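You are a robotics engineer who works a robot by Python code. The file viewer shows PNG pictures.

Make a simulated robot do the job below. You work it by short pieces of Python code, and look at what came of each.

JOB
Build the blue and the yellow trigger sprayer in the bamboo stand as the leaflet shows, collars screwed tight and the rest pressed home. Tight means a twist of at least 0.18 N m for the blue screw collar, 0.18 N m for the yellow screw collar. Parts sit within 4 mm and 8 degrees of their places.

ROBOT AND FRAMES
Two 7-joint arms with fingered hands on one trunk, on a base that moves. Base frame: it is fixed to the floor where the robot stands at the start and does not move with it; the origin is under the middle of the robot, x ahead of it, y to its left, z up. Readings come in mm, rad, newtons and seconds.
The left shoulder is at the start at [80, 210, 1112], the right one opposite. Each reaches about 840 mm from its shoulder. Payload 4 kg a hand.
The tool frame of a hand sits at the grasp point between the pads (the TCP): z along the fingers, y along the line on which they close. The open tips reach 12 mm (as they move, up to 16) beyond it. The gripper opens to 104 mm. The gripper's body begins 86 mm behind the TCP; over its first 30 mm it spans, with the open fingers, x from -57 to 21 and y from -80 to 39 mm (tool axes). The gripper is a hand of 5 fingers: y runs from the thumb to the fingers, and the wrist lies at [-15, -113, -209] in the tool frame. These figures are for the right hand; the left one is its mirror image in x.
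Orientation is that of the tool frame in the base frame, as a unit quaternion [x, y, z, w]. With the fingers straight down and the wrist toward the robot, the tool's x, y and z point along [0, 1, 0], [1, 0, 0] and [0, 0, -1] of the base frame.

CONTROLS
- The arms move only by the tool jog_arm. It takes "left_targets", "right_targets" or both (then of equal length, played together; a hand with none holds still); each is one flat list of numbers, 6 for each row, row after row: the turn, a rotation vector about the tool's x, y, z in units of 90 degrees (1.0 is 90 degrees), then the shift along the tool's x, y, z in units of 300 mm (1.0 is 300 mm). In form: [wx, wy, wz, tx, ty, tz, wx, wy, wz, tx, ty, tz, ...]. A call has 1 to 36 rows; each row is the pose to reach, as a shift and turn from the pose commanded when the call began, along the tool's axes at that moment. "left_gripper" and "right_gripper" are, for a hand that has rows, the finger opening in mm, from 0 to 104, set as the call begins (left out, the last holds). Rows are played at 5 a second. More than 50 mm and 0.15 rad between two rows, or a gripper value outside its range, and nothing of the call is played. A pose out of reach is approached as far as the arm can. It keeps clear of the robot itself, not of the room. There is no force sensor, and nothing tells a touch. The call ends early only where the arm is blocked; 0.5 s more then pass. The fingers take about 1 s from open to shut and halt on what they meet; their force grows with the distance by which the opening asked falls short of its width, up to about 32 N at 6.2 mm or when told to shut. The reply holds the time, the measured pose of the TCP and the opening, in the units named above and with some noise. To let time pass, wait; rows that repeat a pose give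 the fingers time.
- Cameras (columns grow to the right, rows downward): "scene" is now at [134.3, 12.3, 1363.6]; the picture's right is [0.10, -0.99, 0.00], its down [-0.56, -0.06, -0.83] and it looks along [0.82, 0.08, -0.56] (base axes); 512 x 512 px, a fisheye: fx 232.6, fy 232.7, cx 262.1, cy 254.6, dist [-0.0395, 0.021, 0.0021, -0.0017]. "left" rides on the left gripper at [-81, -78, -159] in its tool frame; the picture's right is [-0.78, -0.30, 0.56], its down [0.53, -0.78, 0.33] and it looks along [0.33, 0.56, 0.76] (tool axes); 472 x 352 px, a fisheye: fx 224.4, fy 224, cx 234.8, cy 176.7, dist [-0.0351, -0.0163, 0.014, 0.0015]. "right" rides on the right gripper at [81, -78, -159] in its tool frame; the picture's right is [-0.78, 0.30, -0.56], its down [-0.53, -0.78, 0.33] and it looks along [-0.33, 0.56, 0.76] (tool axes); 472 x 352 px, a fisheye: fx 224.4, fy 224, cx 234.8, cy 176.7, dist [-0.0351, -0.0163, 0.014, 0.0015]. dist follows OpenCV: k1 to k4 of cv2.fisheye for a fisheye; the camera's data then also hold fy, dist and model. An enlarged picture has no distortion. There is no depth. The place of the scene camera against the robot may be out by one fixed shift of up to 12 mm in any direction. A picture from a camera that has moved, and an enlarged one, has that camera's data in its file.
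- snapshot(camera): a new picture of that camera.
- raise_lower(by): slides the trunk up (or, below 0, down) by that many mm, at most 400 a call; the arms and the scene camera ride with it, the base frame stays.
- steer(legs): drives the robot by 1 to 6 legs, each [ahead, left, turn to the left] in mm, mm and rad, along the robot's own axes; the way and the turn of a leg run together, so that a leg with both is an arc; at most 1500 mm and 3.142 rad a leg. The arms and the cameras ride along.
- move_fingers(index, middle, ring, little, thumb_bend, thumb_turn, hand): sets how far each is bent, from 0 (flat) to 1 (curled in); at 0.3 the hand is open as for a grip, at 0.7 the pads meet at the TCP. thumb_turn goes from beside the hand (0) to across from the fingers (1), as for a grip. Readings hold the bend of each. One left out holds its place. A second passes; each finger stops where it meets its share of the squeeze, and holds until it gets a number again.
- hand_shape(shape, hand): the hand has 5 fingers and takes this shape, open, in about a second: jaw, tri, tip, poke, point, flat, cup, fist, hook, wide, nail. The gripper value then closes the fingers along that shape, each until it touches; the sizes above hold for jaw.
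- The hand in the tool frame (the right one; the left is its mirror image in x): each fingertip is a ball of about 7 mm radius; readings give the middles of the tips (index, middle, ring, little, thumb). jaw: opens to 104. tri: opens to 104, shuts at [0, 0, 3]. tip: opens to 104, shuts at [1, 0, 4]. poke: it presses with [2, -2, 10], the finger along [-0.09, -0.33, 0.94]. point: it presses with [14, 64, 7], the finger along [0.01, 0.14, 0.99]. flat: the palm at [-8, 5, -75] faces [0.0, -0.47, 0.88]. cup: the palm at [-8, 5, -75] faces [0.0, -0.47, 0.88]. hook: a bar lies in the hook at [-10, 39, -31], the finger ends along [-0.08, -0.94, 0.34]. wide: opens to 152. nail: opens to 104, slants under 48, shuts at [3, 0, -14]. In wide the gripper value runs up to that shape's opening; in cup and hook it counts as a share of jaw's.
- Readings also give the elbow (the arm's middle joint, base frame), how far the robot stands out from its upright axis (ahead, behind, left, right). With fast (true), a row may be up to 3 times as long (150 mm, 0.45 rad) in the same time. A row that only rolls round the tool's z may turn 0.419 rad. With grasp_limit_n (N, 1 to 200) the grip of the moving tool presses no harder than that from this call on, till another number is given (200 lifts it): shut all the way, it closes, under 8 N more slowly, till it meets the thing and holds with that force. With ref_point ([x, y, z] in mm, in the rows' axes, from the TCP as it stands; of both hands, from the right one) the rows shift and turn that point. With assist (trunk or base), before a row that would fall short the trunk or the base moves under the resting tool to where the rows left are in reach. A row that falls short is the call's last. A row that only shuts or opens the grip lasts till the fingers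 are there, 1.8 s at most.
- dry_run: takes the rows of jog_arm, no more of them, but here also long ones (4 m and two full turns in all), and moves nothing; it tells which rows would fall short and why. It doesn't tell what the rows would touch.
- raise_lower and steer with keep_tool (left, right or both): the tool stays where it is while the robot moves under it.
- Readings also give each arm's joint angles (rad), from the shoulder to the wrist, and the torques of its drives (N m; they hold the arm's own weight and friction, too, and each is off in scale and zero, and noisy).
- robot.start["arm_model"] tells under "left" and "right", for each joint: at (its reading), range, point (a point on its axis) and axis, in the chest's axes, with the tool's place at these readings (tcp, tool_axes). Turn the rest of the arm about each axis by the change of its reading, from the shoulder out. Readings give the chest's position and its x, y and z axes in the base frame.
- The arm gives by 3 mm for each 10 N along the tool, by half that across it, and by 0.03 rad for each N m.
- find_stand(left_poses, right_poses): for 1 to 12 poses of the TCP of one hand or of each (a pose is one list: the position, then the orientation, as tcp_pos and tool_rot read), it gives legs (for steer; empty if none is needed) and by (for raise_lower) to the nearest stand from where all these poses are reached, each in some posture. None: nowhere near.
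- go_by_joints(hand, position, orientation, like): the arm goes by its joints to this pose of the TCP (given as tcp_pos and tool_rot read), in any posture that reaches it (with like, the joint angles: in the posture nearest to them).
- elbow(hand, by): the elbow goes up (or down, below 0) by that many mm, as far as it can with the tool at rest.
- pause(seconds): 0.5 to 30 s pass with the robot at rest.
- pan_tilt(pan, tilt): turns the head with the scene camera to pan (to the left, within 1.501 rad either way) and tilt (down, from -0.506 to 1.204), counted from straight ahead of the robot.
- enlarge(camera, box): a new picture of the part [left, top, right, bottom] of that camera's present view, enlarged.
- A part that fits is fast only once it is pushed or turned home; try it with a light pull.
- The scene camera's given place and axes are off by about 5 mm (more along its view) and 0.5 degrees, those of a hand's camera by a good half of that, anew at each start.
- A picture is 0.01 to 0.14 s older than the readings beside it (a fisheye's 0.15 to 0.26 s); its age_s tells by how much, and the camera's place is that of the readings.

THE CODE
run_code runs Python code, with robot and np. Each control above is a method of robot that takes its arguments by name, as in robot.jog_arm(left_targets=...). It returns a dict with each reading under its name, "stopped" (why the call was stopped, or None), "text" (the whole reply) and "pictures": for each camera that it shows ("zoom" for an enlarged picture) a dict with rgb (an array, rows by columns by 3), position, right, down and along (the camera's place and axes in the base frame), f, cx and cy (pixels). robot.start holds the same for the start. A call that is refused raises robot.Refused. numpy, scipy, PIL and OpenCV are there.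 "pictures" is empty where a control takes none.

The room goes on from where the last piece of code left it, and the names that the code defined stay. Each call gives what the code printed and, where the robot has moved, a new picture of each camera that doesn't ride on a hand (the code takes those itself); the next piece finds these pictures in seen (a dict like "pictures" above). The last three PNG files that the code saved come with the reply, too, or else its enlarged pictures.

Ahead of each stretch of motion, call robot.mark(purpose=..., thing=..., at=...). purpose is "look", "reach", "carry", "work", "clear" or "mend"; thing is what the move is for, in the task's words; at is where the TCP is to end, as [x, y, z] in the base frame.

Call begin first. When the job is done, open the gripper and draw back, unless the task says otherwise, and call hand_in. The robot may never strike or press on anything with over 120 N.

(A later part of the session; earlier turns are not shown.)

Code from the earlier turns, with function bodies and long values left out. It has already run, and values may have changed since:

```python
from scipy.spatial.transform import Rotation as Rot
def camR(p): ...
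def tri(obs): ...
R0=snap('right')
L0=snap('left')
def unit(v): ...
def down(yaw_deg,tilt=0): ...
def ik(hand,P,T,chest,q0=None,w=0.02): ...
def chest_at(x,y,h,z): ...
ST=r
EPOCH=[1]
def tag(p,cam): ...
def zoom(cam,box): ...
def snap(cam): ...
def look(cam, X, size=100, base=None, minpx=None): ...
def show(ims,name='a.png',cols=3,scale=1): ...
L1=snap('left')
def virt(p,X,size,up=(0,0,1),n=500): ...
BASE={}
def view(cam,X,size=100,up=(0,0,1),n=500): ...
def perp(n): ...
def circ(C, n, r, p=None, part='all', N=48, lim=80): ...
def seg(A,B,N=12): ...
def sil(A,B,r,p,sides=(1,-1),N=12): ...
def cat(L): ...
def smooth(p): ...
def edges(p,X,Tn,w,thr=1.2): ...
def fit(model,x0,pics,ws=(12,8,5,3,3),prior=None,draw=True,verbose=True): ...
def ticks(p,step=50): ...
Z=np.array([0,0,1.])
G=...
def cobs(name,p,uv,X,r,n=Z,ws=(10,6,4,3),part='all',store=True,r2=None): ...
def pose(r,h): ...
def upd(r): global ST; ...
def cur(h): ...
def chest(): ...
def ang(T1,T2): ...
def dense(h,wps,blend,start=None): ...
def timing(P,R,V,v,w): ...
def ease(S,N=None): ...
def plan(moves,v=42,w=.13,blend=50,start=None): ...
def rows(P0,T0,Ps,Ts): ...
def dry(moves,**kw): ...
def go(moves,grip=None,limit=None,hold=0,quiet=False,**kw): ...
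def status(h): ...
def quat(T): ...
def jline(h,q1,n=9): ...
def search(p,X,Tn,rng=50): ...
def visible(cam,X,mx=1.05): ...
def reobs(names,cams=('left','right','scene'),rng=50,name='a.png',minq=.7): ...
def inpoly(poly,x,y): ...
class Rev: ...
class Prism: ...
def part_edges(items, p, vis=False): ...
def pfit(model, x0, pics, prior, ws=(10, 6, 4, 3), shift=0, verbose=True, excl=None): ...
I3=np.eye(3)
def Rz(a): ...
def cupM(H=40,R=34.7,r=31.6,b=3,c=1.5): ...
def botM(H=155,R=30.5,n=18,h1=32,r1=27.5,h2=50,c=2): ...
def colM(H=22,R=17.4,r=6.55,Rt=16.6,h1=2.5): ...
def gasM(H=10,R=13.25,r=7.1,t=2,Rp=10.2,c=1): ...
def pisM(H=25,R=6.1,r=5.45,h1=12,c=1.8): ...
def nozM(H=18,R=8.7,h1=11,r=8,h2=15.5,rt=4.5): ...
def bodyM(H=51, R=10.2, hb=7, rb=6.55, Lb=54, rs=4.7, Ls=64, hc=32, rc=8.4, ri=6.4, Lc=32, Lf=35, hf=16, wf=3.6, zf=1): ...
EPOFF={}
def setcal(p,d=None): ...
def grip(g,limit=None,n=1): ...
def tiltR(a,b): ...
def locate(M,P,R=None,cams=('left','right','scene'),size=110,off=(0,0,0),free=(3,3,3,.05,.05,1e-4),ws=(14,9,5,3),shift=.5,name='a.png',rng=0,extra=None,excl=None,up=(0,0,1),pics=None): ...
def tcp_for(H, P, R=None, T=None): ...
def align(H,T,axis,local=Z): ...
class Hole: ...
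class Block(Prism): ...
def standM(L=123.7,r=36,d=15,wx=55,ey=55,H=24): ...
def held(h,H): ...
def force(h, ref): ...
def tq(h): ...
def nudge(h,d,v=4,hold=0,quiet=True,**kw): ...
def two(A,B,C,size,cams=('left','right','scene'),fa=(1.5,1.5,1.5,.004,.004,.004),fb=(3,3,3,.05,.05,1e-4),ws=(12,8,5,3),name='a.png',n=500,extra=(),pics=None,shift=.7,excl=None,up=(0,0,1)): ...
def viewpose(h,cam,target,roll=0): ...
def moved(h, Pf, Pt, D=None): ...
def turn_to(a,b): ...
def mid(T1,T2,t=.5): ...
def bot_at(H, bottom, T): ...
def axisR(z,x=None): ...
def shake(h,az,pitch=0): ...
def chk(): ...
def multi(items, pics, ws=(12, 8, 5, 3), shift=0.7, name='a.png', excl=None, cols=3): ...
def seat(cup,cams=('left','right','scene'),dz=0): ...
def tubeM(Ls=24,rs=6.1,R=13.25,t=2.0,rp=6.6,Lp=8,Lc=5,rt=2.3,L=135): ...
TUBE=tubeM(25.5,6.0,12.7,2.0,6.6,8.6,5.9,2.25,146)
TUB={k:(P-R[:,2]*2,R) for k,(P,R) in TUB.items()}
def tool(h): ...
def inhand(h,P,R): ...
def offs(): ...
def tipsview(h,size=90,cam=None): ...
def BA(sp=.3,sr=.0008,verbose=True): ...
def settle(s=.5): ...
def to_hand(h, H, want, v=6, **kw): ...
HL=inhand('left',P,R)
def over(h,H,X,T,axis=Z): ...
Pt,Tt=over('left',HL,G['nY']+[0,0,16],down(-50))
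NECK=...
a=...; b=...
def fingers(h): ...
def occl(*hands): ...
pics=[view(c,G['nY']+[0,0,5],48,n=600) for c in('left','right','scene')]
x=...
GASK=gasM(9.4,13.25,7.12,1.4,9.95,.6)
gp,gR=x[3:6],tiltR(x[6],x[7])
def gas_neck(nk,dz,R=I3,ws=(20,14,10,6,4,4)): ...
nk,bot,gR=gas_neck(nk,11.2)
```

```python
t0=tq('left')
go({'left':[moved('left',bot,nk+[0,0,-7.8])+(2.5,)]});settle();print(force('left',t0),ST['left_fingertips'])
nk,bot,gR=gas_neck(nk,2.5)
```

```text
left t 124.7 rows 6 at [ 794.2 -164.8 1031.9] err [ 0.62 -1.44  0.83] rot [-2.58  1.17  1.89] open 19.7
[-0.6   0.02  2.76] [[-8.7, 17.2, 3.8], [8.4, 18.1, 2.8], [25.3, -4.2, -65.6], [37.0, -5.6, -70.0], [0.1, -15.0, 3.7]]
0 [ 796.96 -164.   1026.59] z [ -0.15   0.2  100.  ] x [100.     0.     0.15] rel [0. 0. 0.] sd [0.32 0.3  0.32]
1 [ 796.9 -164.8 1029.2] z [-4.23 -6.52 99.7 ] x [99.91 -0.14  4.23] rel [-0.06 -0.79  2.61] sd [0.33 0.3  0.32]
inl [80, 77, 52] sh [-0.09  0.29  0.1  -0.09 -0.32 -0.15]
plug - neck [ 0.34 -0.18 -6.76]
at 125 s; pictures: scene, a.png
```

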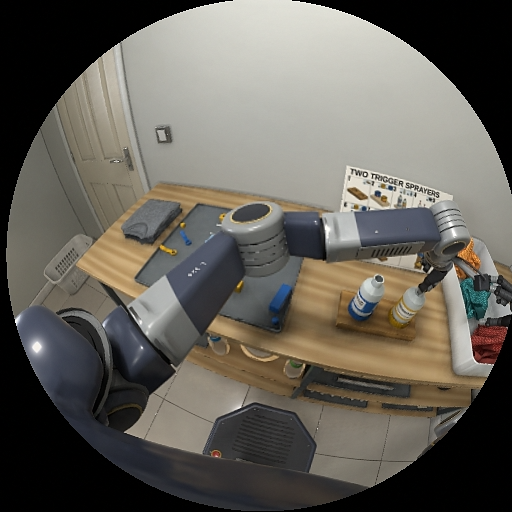

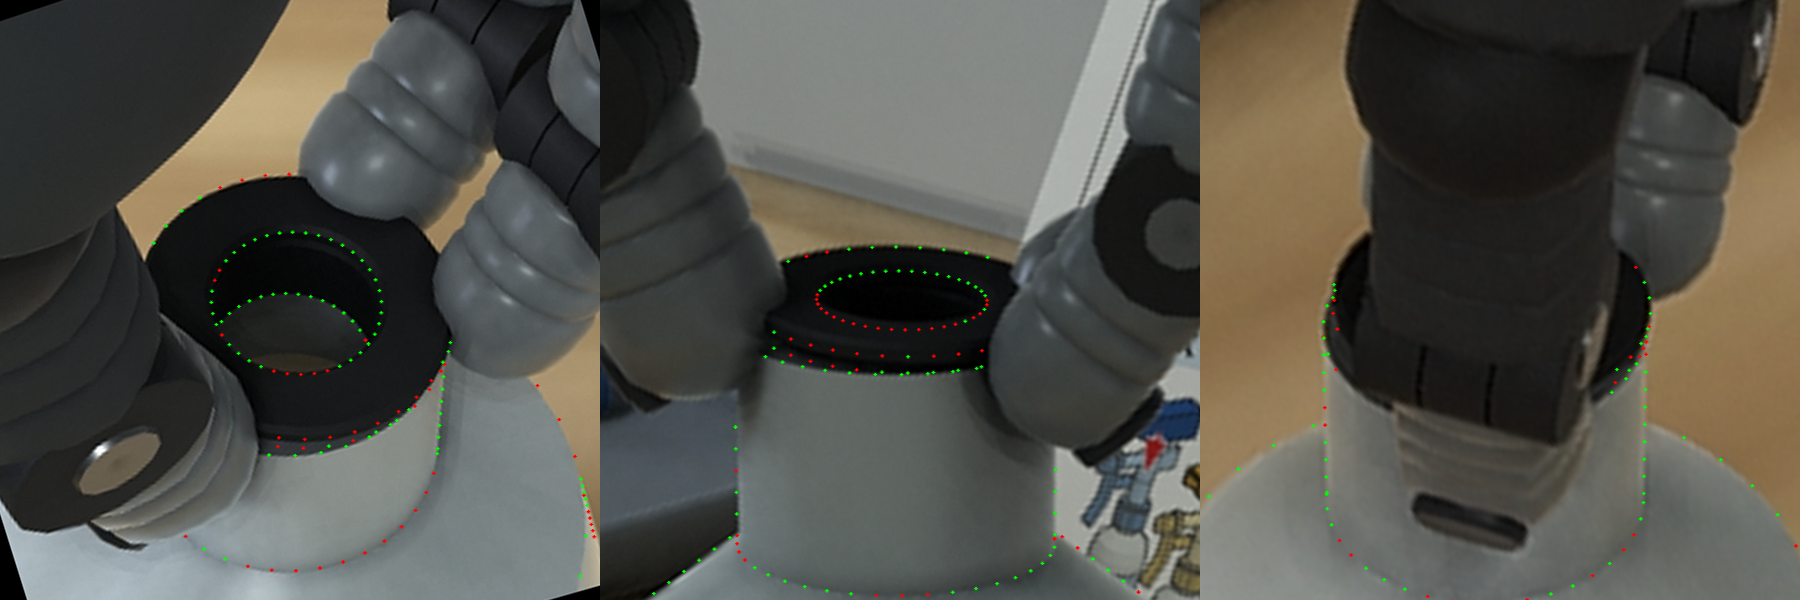

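```python
robot.mark(purpose='work',thing='black seal in the yellow bottle',at=(nk+[0,0,12]).tolist())
grip({'left':31},limit=200)
P,T=cur('left');T2=down(-50)
go({'left':[(nk+[0,0,17.5]-T2@[0,1.2,0],T2,5)]});grip({'left':4});settle();print(ST['left_fingertips'])
nk,bot,gR=gas_neck(nk,2)
```

```text
left t 126.5 open 30.9 tips [[-8.7, 21.8, 4.7], [9.0, 22.2, 4.1], [25.0, -7.2, -59.3], [36.2, -7.8, -65.5], [0.0, -22.9, 2.6]] at [795.0, -164.8, 1031.4]
left t 127.6 rows 3 at [ 795.2 -162.8 1041.3] err [-0.99  0.28 -2.79] rot [ 1.88  0.68 -0.25] open 31.0
left t 129.3 open 5.8 tips [[-8.5, 9.1, 2.8], [8.4, 7.8, 2.6], [24.4, -7.3, -56.8], [35.5, -7.7, -61.9], [-1.6, -3.5, 0.3]] at [794.9, -162.6, 1041.6]
[[-9.5, 8.7, 3.5], [8.9, 9.1, 3.4], [24.8, -7.1, -55.3], [35.5, -7.7, -61.9], [0.1, -9.4, 4.1]]
0 [ 796.68 -163.8  1026.28] z [  0.19   0.08 100.  ] x [100.    -0.    -0.19] rel [0. 0. 0.] sd [0.31 0.3  0.31]
1 [ 796.28 -164.2  1028.  ] z [-1.83  1.77 99.97] x [99.98  0.02  1.83] rel [-0.41 -0.4   1.72] sd [0.31 0.31 0.3 ]
inl [73, 74, 72] sh [-0.1   1.51  0.48 -0.41 -0.36 -0.63]
plug - neck [-0.24 -0.57 -7.68]
at 130 s; pictures: scene, a.png
```

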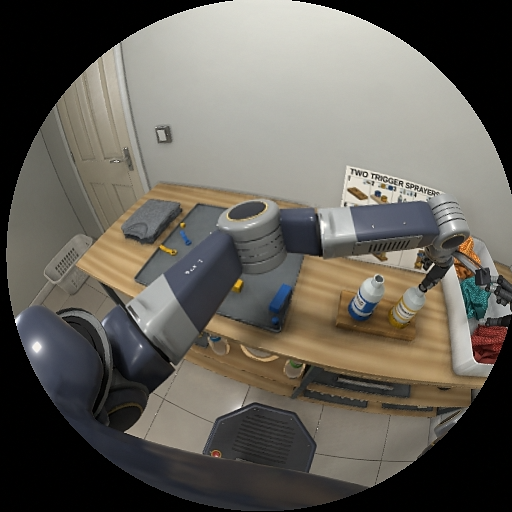

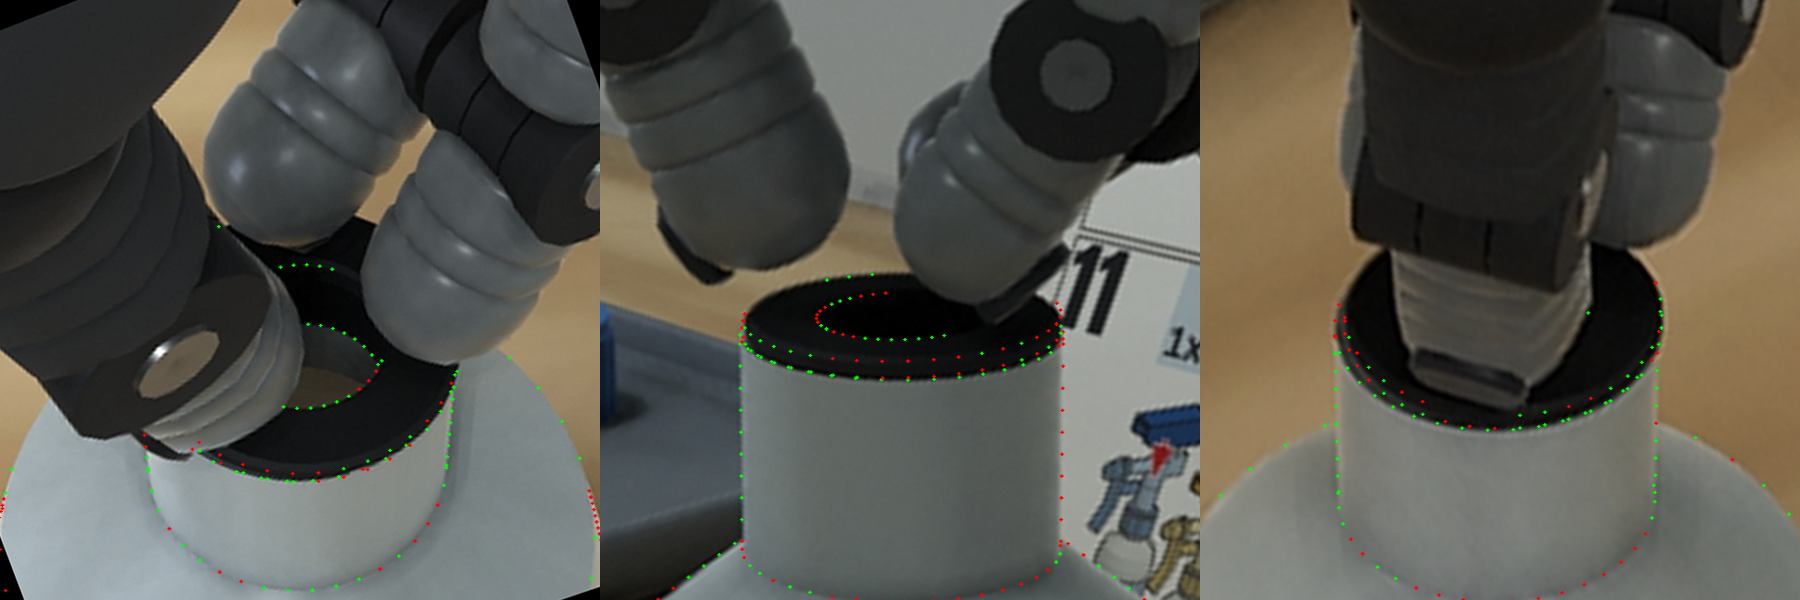

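```python
nudge('left',[0.3,-0.5,-10],v=3);settle();print(ST['left_fingertips'])
nk,bot,gR=gas_neck(nk,1.7);G['nY']=nk
```

```text
left moved [ 1.1 -0.3 -2.5] dF [-0.73  1.72 12.28] t 131.1
[[-9.1, 9.4, 3.2], [9.6, 9.0, 4.4], [24.8, -7.1, -55.3], [35.5, -7.7, -61.9], [-0.4, -8.9, 2.6]]
0 [ 795.96 -163.26 1027.27] z [ -0.02  -0.16 100.  ] x [100.    -0.     0.02] rel [0. 0. 0.] sd [0.31 0.3  0.32]
1 [ 795.89 -163.91 1027.66] z [-1.91  0.06 99.98] x [99.98  0.    1.91] rel [-0.07 -0.65  0.39] sd [0.32 0.3  0.32]
inl [74, 72, 79] sh [-0.7   1.66  1.3  -0.89 -0.08 -0.14]
plug - neck [ 0.11 -0.65 -9.01]
at 132 s; pictures: scene, a.png
```

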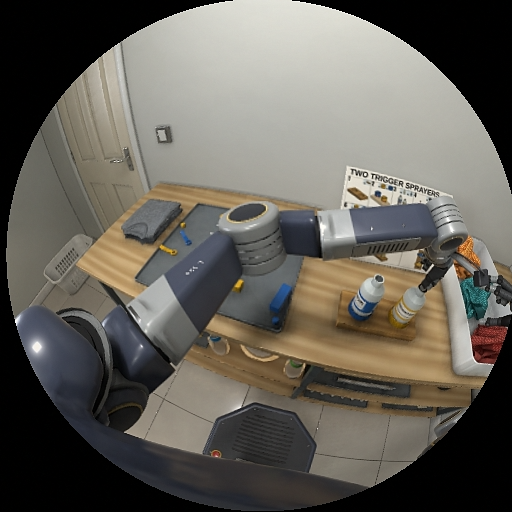

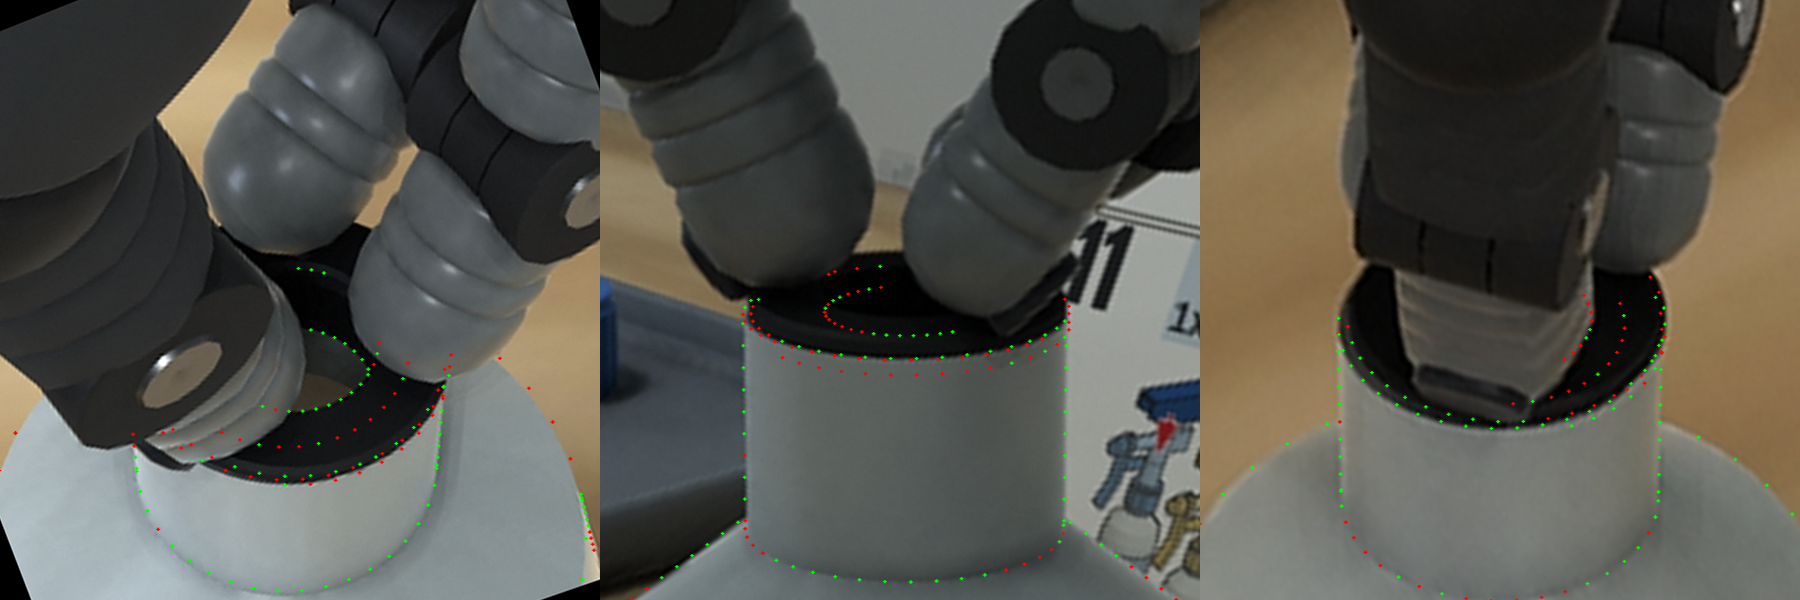

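```python
X=G['g2'];P,T=cur('left')
robot.mark(purpose='reach',thing='black seal for the blue bottle',at=(X+[0,0,3]).tolist())
mv={'left':[(P+[0,0,42],T,20),([870,80,1075],down(-40)),(X+[-22,-18,70],down(-30)),(X+[0,0,22],down(-30),16)]}
go(mv,grip={'left':33},blend=35);settle();status('left')
reobs(['g2','bcol','ycol'],cams=('left','scene'),minq=.7,name='c.png',rng=30);BA(verbose=False);offs();H=inhand('left',G['g2'],I3)
show([tipsview('left',110),view('right',G['nY'],50),view('scene',G['nY'],50)],'a.png')
```

```text
left t 136.1 rows 20 at [1079.   320.   892.6] err [ 1.8  -0.82 -3.83] rot [11.4   4.27 -8.91] open 34.9
left tri open 34.9 bend [0.57, 0.57, 0.95, 0.96, 0.56, 1.0] 
 tips [[-7.9, 24.7, 3.9], [9.0, 24.9, 3.1], [24.8, -7.1, -55.3], [35.5, -7.7, -61.9], [0.0, -25.6, 2.8]] 
 q [0.368, 1.307, -1.072, 0.499, 1.299, -0.984, -0.51] tq [0.44, 19.07, 1.75, 4.06, 0.21, 0.56, 0.09] elbow [689.4, 441.3, 1097.2] chest [336.5, 126.1, 1181.9]
g2 left [241.3 267.8] [13.27  7.2 ] 0.20 0.88
g2 scene [248.  248.7] [13.36  7.18] 0.70 0.64
bcol left [253.1 269. ] [6.68] 0.10 1.00
bcol scene [249.8 249. ] [6.56] 0.41 0.96
ycol left [234.1 260.7] [6.62] 0.12 1.00
ycol scene [249.3 249.4] [6.56] 0.36 1.00
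left [-0.58  2.01 -5.01] [-4.2  -2.89  2.29] sd [0.52 0.49 0.66] [0.71 0.78 0.75]
right [-4.36 -0.1   3.18] [-4.16 -1.23  1.15] sd [0.76 0.51 0.69] [0.78 0.67 0.83]
scene [-0.88  2.79  2.95] [-7.48  2.65 -1.74] sd [0.55 0.68 0.84] [0.7  0.74 0.75]
{'left': [-0.98, -0.87, 0.19, 1.44, -1.43, -0.64], 'scene': [-0.01, 0.0, 0.04, -0.04, -0.02, 0.16]}
 in hand [-0.76 -3.93 19.49] z [   0.7    -0.56 -100.  ] x [50.61 86.25 -0.13]
at 137 s; pictures: scene, c.png, a.png
```

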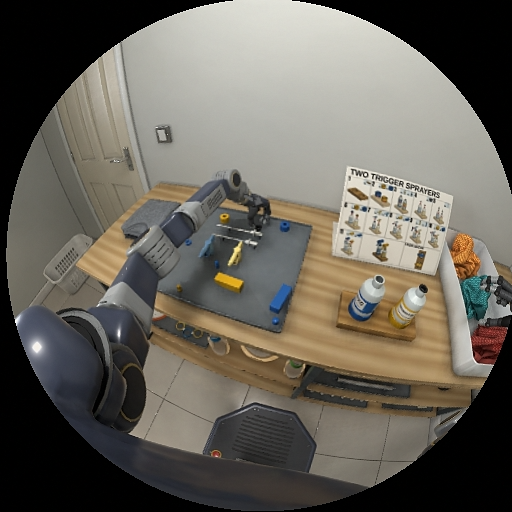

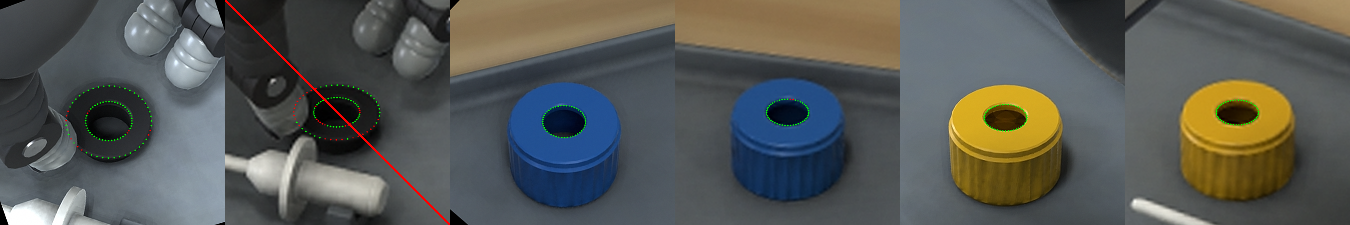

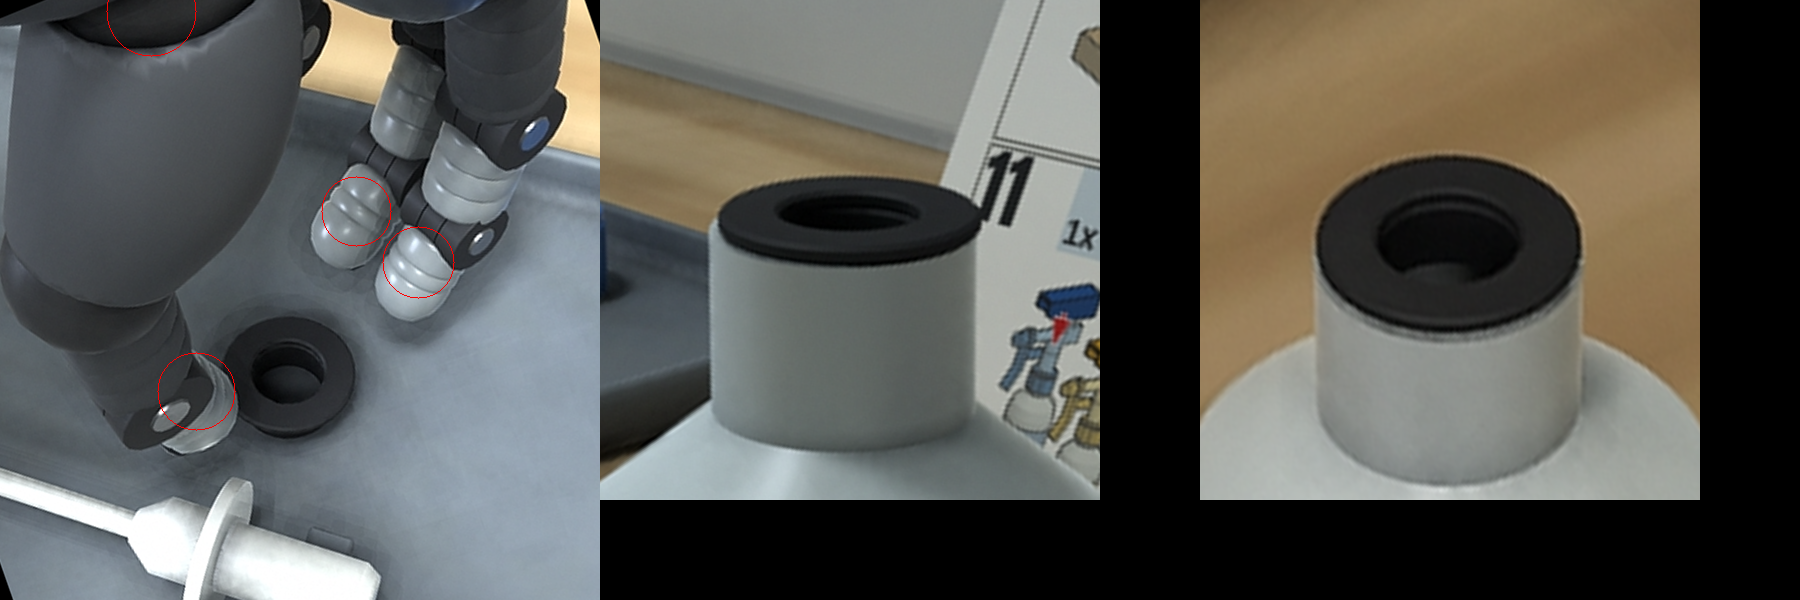

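```python
def mountnow(h):
    b=snap(h);P,T=cur(h);return T.T@(b['p0']-P),(b['R0']@T)
for h in('left','right'): m=mountnow(h);print(m[0],np.round(m[1],4).tolist())
for nm,b,s in[('L1',L1,None)]: pass
P,T=cur('left');print(P,tool('left')[0],Rot.from_matrix(tool('left')[1]@T.T).as_rotvec()*1000)
P,T=pose(robot.start,'left');print(T.T@(np.array(L0['position'])-P),np.round(camR(L0)@T,4).tolist())
P,T=pose(robot.start,'right');print(T.T@(np.array(R0['position'])-P),np.round(camR(R0)@T,4).tolist())
```

```text
[ -82.43  -80.22 -157.24] [[-0.7747, -0.2979, 0.5577], [0.5357, -0.7778, 0.3286], [0.3359, 0.5533, 0.7622]]
[  80.39  -75.7  -158.68] [[-0.7765, 0.2973, -0.5556], [-0.5356, -0.7759, 0.3334], [-0.332, 0.5564, 0.7617]]
[1079.   320.4  892.5] [1080.42  320.05  893.38] [-0.77 -1.97  0.13]
[ -81.43  -78.63 -159.87] [[-0.7753, -0.2963, 0.5577], [0.5355, -0.7768, 0.3314], [0.3351, 0.5556, 0.7609]]
[  80.15  -78.55 -159.51] [[-0.7769, 0.2956, -0.556], [-0.5351, -0.7755, 0.3352], [-0.332, 0.558, 0.7606]]
at 137 s; pictures: none, as the robot has not moved
```

```python
def orth(M): u,s,vt=np.linalg.svd(np.array(M,float));return u@vt
MOUNT={'left':(np.array([-81.,-78,-159]),orth([[-.776,-.2968,.5568],[.5355,-.7765,.3322],[.3338,.5558,.7614]])),'right':(np.array([81.,-78,-159]),orth([[-.776,.2968,-.5568],[-.5355,-.7765,.3322],[-.3338,.5558,.7614]]))}
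def base(c):
    if BASE.get(c,{}).get('ep')!=EPOCH[0]: BASE[c]=snap(c)
    return BASE[c]
def _tool(h,d):
    b=setcal(base(h),d);T=camR(b).T@MOUNT[h][1];P=b['position']-T@MOUNT[h][0];setcal(b);return P,T
def cur(h): return _tool(h,np.zeros(6))
def tool(h): return _tool(h,EPOFF.get((h,EPOCH[0]),np.zeros(6)))
def held(h,H):
    p,T=tool(h);return p+T@H[0],T@H[1]
H=inhand('left',G['g2'],I3)
show([tipsview('left',110),tipsview('left',110,'scene'),tipsview('left',110,'right')],'a.png')
```

```text
in hand [ 0.19 -1.13 17.69] z [  0.94  -0.86 -99.99] x [50.55 86.28 -0.26]
at 137 s; pictures: a.png
```

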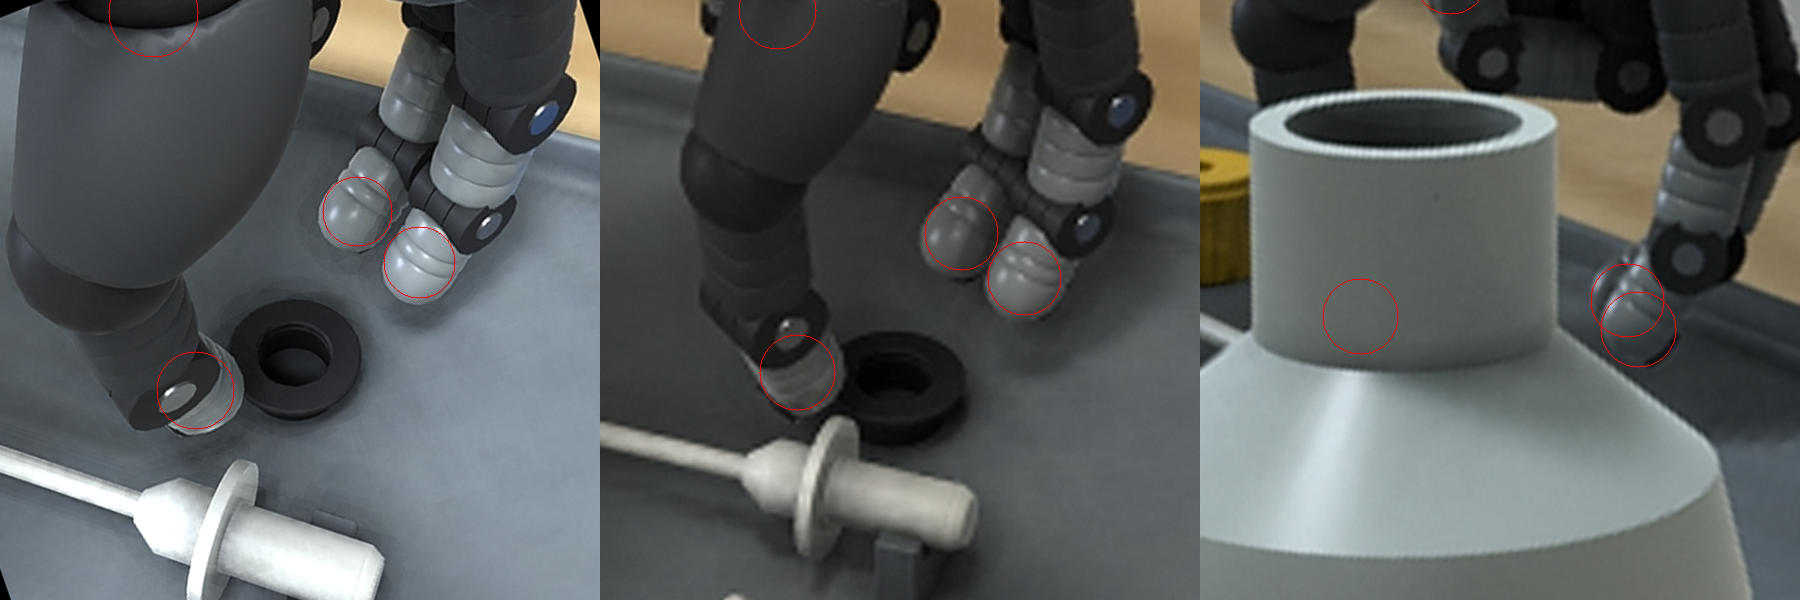

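```python
to_hand('left',H[0],[-.2,1.1,3.2],v=5)
grip({'left':13},limit=6);settle();print(ST['left_fingertips'])
P,R=locate(GASK,G['g2'],cams=('left',),off=(0,0,-3),size=70,free=(2,2,1.5,.1,.1,1e-4),shift=0,name='b.png',excl=occl('left'));HL=inhand('left',P,R)
assert abs(HL[0][0])<4.5 and abs(HL[0][2]-3.5)<2.5 and HL[1][2,2]<-.99
robot.mark(purpose='carry',thing='black seal for the blue bottle',at=(G['nB']+[0,0,4]).tolist())
P,T=cur('left');Pt,Tt=over('left',(HL[0],down(0).T),G['nB']+[0,0,15],down(-50))
go({'left':[(P+[0,0,45],T,16),([960,180,1030],down(-40)),(Pt+[12,25,24],Tt),(Pt,Tt,10)]},v=44);settle();print(ST['left_fingertips'])
Ph,Rh=held('left',HL)
pics=[view(c,G['nB']+[0,0,5],55,n=600) for c in('left','right','scene')]
o=multi([(NECK,G['nB'],I3,(1.5,1.5,1,.01,.01,1e-4)),(GASK,Ph,Rh,(2,2,2,.07,.07,1e-4))],pics,ws=(24,16,10,6,4,4),shift=.5,excl=occl('left'));inhand('left',*o[1])
```

```text
left t 138.2 rows 3 at [1076.91  319.92  877.24] err [ 2.58 -2.69  0.98] rot [-2.73 -0.99 -0.92] open 34.9
left t 139.3 open 19.0 tips [[-8.6, 15.7, 4.0], [8.9, 16.4, 4.3], [25.4, -6.6, -58.6], [35.5, -7.2, -65.1], [-0.2, -17.9, 3.4]] at [1077.4, 320.9, 877.4]
[[-9.3, 15.2, 4.1], [8.9, 16.4, 4.3], [24.4, -6.4, -62.0], [35.5, -6.8, -67.9], [-0.2, -17.9, 3.4]]
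loc [1078.26  320.91  873.7 ] sd [0.51 0.14 0.78] zaxis [ 1.82  1.77 99.97] xaxis [99.98 -0.02 -1.82] inl [82] sh []
 in hand [1.27 0.46 3.86] z [  3.17  -0.15 -99.95] x [50.6  86.24  1.47]
left t 144.4 rows 18 at [ 800.73  -40.44 1045.47] err [0.63 0.09 0.86] rot [ 0.93 -0.68  5.37] open 19.1
[[-7.8, 16.1, 3.0], [8.9, 15.9, 3.8], [25.0, -3.5, -64.7], [37.1, -4.8, -71.4], [-0.2, -17.9, 3.4]]
0 [ 801.7   -39.86 1026.65] z [ -0.06   0.04 100.  ] x [100.     0.     0.06] rel [0. 0. 0.] sd [0.29 0.31 0.27]
1 [ 802.29  -39.63 1042.94] z [ 5.12  3.32 99.81] x [ 94.3  -33.08  -3.74] rel [ 0.59  0.23 16.3 ] sd [0.3  0.31 0.27]
inl [133, 140, 96] sh [ 0.04  0.19  0.55 -0.97  0.17  0.62]
 in hand [1.71 0.41 2.62] z [  6.16   0.76 -99.81] x [50.49 86.23  3.77]
at 145 s; pictures: scene, b.png, a.png
```

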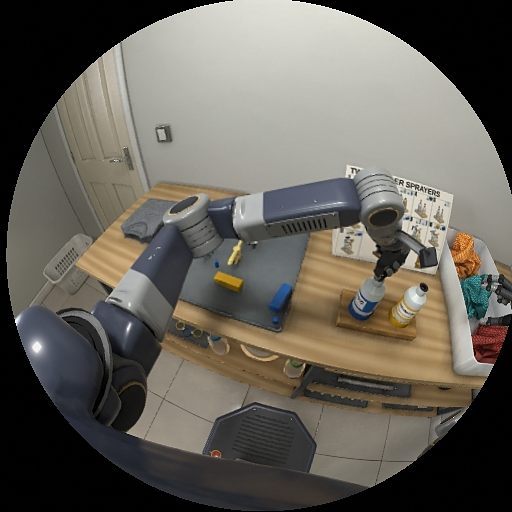

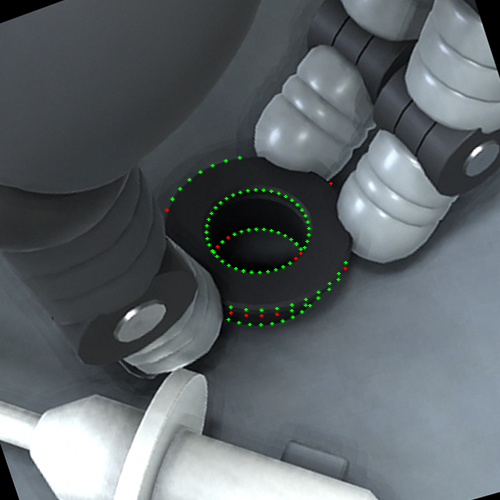

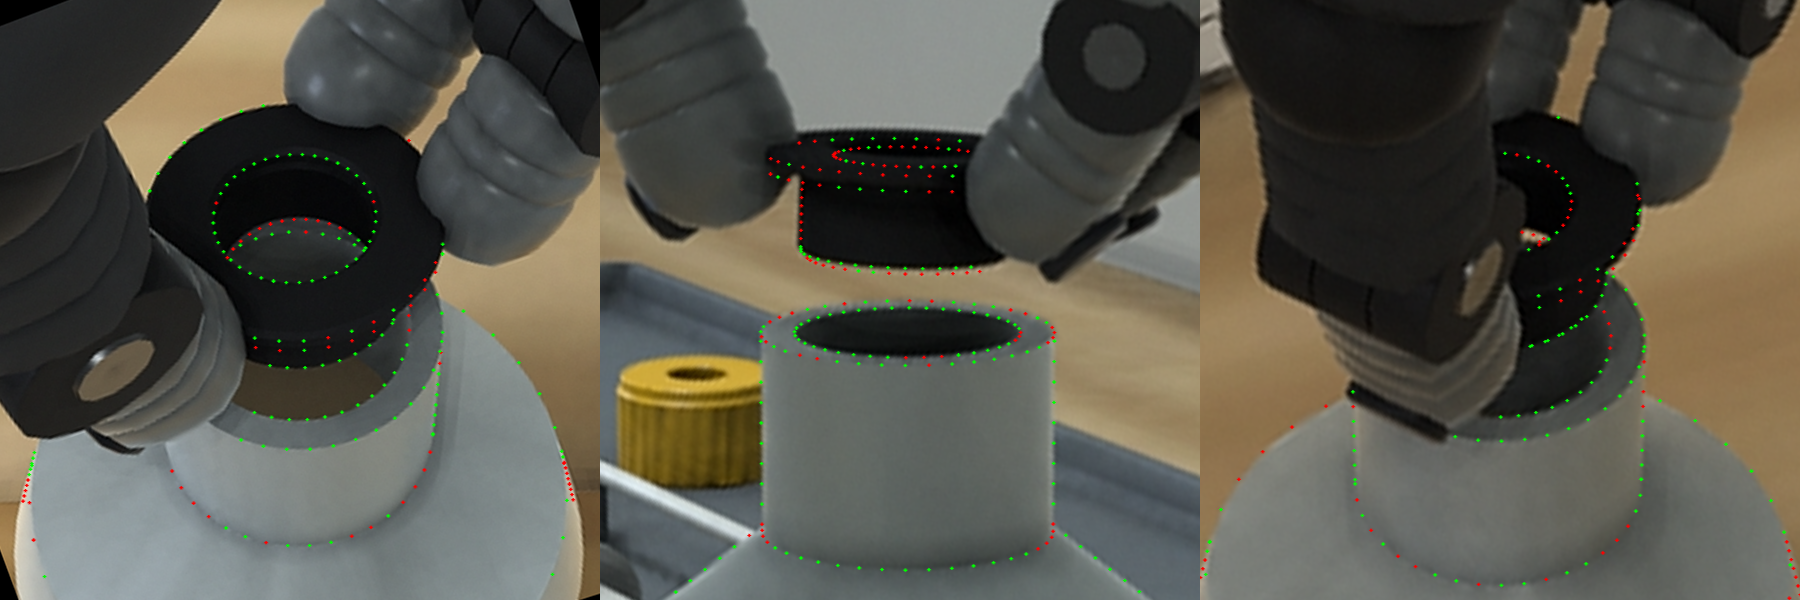

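```python
nk=o[0][0];gp,gR=o[1];bot=gp-9.4*gR[:,2];D=turn_to(unit(gR[:,2]*.7+Z*.3),Z);t0=tq('left')
go({'left':[moved('left',bot,nk+[0,0,2],D)+(2.5,),moved('left',bot,nk+[0,0,-7.8],D)+(2.5,)]},blend=.5);settle();print(force('left',t0))
nk,bot,gR=gas_neck(nk,2.3)
```

```text
left t 146.8 rows 7 at [ 799.72  -40.5  1030.59] err [-0.47  0.12 -0.2 ] rot [-3.58 -1.67 -0.6 ] open 19.1
[-0.35  1.57  3.47]
0 [ 800.79  -39.61 1027.14] z [ -0.23   0.17 100.  ] x [100.     0.     0.23] rel [0. 0. 0.] sd [0.32 0.31 0.33]
1 [ 801.4   -40.16 1028.32] z [-8.6  -3.65 99.56] x [99.63 -0.16  8.6 ] rel [ 0.61 -0.55  1.19] sd [0.33 0.31 0.32]
inl [92, 66, 32] sh [-0.44  0.73  0.93 -0.68  0.19  0.47]
plug - neck [ 1.42 -0.21 -8.17]
at 147 s; pictures: scene, a.png
```

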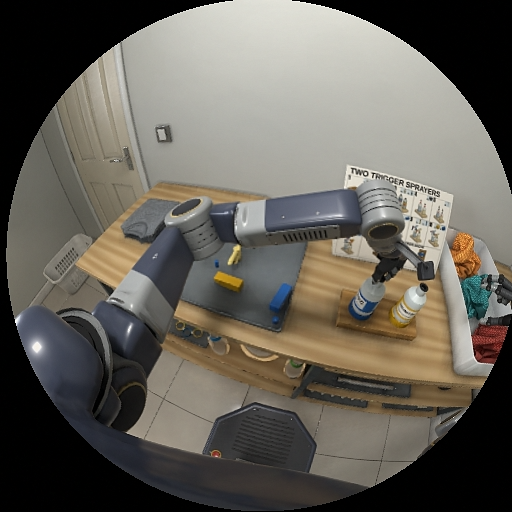

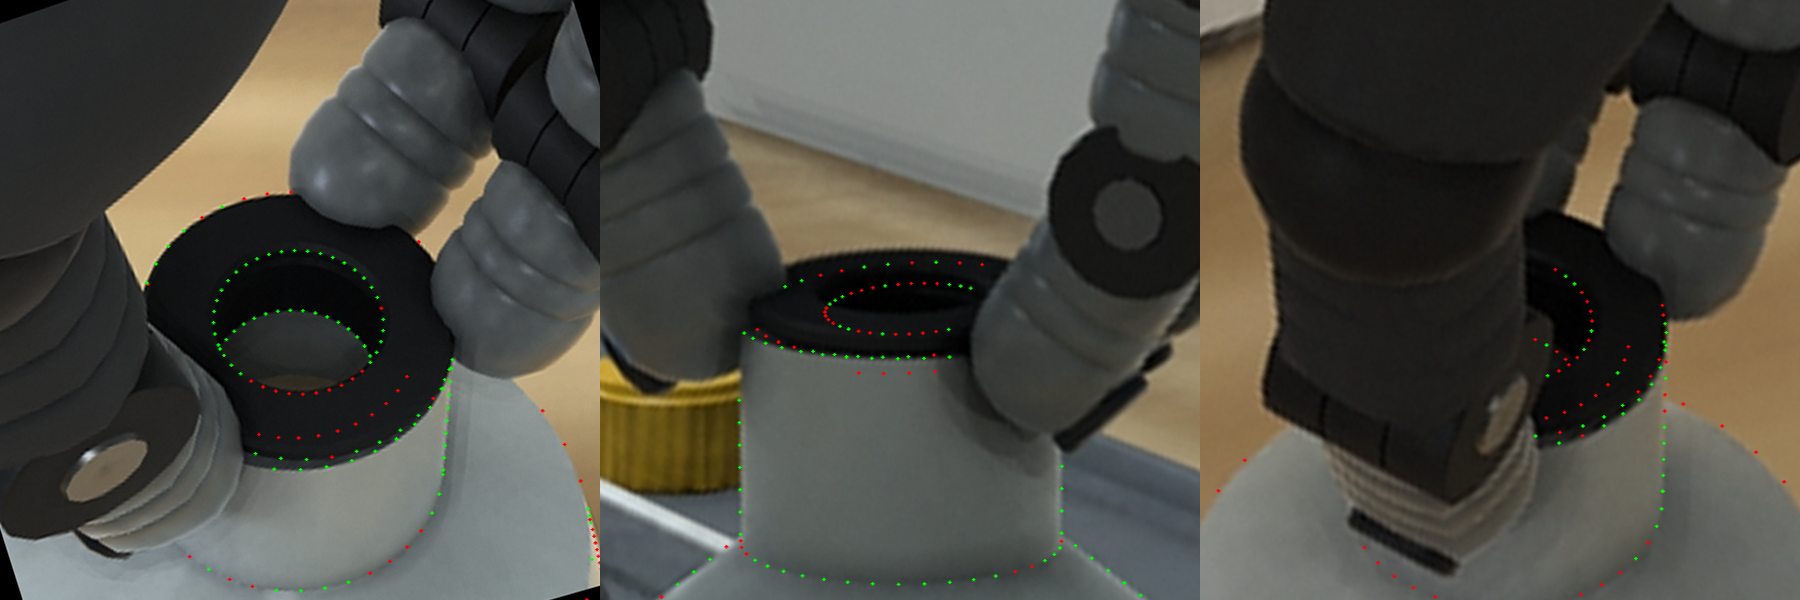

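```python
robot.mark(purpose='work',thing='black seal in the blue bottle',at=(nk+[0,0,12]).tolist())
grip({'left':31},limit=200)
T2=down(-50);nk=np.array([801.5,-39.8,1026.6])
go({'left':[(nk+[0,0,16]-T2@[0,1.2,0],T2,5)]});grip({'left':4})
nudge('left',[0,0,-10],v=3);settle()
i1=view('right',nk,50)
def lean(yaw,a): # top-down, then leaning by a about the pinch axis
    return down(yaw)@Rot.from_euler('y',a,degrees=True).as_matrix()
Tg=lean(-4.6,35);print(Tg[:,2])
Pt2,Rt2=TUB['t2'];print(Pt2,Rt2[:,2])
robot.mark(purpose='reach',thing='dip tube for the yellow bottle',at=(Pt2-7*Rt2[:,2]).tolist())
P,T=cur('left');go({'left':[(P+[0,0,45],T,20),([870,90,1075],down(-35))]},blend=25)
upd(robot.hand_shape(shape='tip',hand='left'));status('left')
show([i1,view('right',nk,50),view('scene',nk,50),view('right',cur('left')[0]+[0,0,30],180)],'a.png',4)
```

```text
left t 148.8 open 30.4 tips [[-7.6, 23.0, 4.1], [9.6, 22.0, 4.9], [25.2, -6.9, -57.6], [35.7, -7.8, -62.5], [-0.3, -22.5, 3.0]] at [800.4, -40.9, 1029.9]
left t 149.9 rows 3 at [ 801.61  -38.16 1043.84] err [0.88 0.72 1.24] rot [ 2.31  0.37 -2.13] open 30.5
left t 151.4 open 3.6 tips [[-8.3, 6.4, 3.7], [8.6, 5.9, 2.3], [25.0, -6.8, -58.0], [37.1, -7.9, -63.8], [0.1, -3.6, 0.5]] at [801.4, -38.2, 1043.8]
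left moved [ 0.33 -2.55 -4.5 ] dF [ 1.77 -0.45 10.03] t 152.9
[ 0.05  0.57 -0.82]
[1032.97  322.26  880.94] [-0.08 -1.    0.  ]
left t 155.3 rows 7 at [ 870.3    92.27 1071.49] err [ 0.3   2.27 -3.51] rot [6.56 5.95 0.13] open 6.2
left tip open 98.6 bend [0.31, 0.93, 0.95, 0.96, 0.34, 0.98] 
 tips [[-0.9, 58.1, 1.3], [9.2, -4.0, -46.5], [24.8, -6.1, -55.3], [36.0, -7.9, -62.0], [1.1, -57.9, 2.0]] 
 q [0.325, 1.515, -1.147, 1.511, 1.14, -1.447, 0.538] tq [0.78, 14.34, 3.76, 1.3, -0.37, 0.59, 0.05] elbow [703.8, 432.4, 1159.9] chest [335.9, 125.5, 1183.4]
at 156 s; pictures: scene, a.png
```

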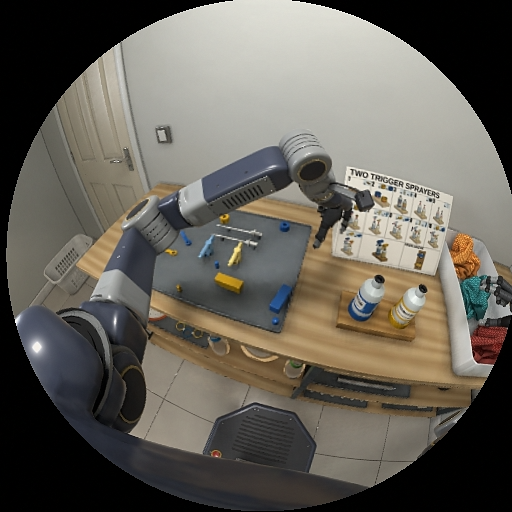

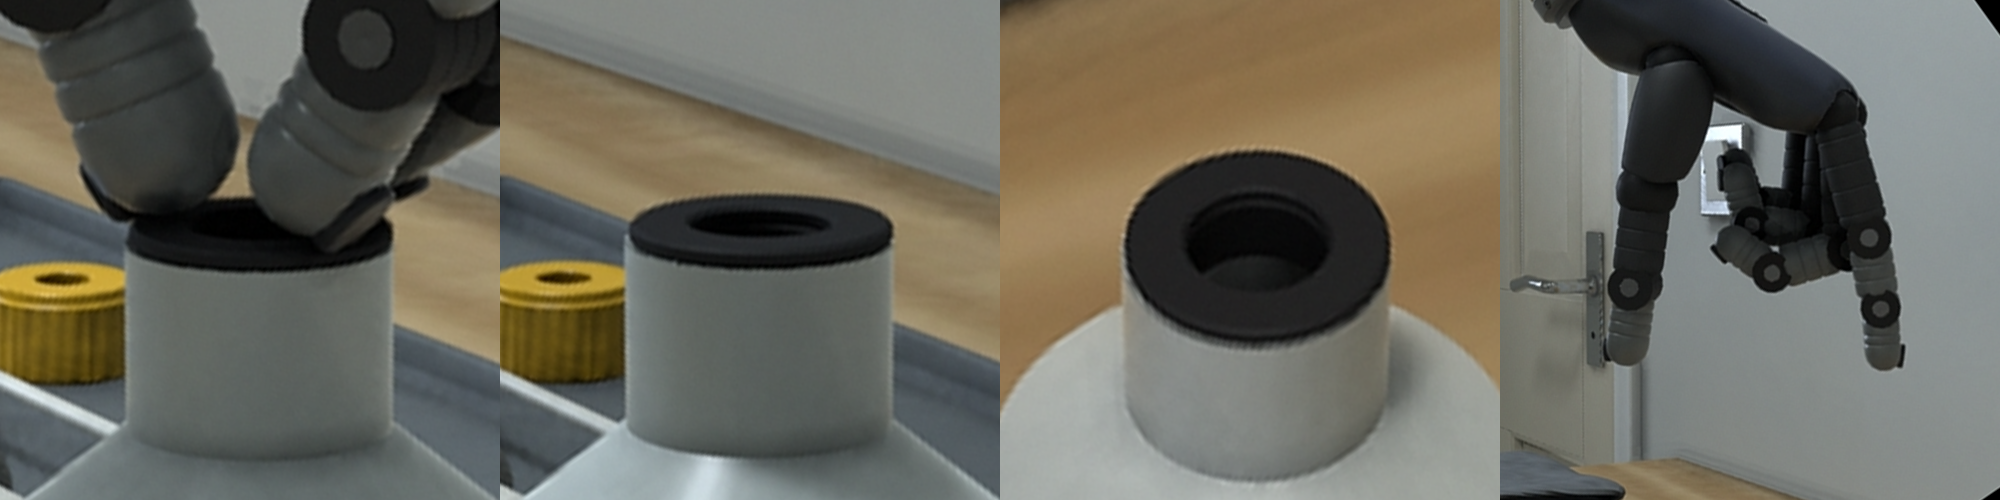

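```python
C=Pt2-6.5*Rt2[:,2]+[0,0,1.8];Pg=C-Tg@[0,0,3.5]
mv={'left':[(Pg-Tg[:,2]*110+[-10,0,10],mid(cur('left')[1],Tg,.85)),(Pg-Tg[:,2]*32,Tg,18)]}
dry(mv);go(mv,grip={'left':22});settle();status('left')
reobs(['bcol','ycol','btrig','ytrig'],cams=('left','scene'),minq=.7,name='c.png',rng=30);BA(verbose=False);offs()
P,R=locate(TUBE,Pt2+[0,0,1.8],Rt2,cams=('left','scene'),off=(0,0,-5),size=90,free=(2,2,2,.004,.004,1e-4),shift=.3,excl=occl('left'),name=None);H=inhand('left',P-6.5*R[:,2],R);TUB['t2']=(P,R)
show(pfit.ims+[tipsview('left',110)],'a.png')
```

```text
12 rows: every row is in reach
left fingertips at the last pose, as now bent (base frame): [[1091.0, 304.0, 908.0], [1027.0, 289.0, 953.0], [1025.0, 297.0, 970.0], [1024.0, 303.0, 982.0], [975.0, 314.0, 909.0]]
left t 159.2 rows 12 at [1032.1   307.44  910.22] err [ 0.25 -1.01 -1.58] rot [-1.36 -1.22 -4.77] open 19.8
left tip open 19.8 bend [0.61, 0.93, 0.95, 0.96, 0.62, 1.0] 
 tips [[-0.3, 18.1, 4.1], [9.2, -3.7, -47.6], [24.8, -6.1, -55.3], [37.1, -8.3, -62.5], [0.2, -19.4, 2.5]] 
 q [0.311, 1.384, -1.602, 0.997, 0.565, -1.288, 0.641] tq [0.31, 17.31, 2.82, 1.63, -0.7, 0.12, 0.15] elbow [700.2, 429.7, 1126.1] chest [336.5, 125.5, 1183.0]
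bcol left [255.  249.8] [6.61] 0.23 1.00
bcol scene [249.1 249. ] [6.5] 0.55 0.88
ycol left [243.5 239.5] [6.55] 9.00 0.00
ycol scene [157.2 250.3] [21.24] 0.10 0.10
btrig left [241.5 267.5] [6.85] 9.00 0.00
btrig scene [247.5 259.5] [6.85] 9.00 0.00
ytrig scene [245.4 264.6] [7.38] 0.89 0.29
left [-0.21  2.3  -4.48] [-4.14 -2.74  2.14] sd [0.45 0.41 0.48] [0.7  0.78 0.74]
right [-4.8   0.12  3.54] [-4.3  -1.17  0.94] sd [0.66 0.48 0.61] [0.76 0.66 0.82]
scene [-0.95  3.18  3.47] [-7.56  2.83 -1.93] sd [0.54 0.61 0.72] [0.68 0.73 0.73]
{'left': [0.04, 0.25, 0.09, -0.4, 0.04, 0.06], 'scene': [0.01, 0.01, -0.0, -0.07, 0.05, 0.01]}
loc [1033.58  322.38  882.08] sd [0.34 0.29 0.34] zaxis [ -7.66 -99.71   0.29] xaxis [  0.02   0.29 100.  ] inl [146, 117] sh [ 0.1  -0.04 -0.06  0.09]
 in hand [ 1.51  0.41 35.25] z [-81.83   0.83 -57.48] x [ 57.48   0.09 -81.83]
at 160 s; pictures: scene, c.png, a.png
```

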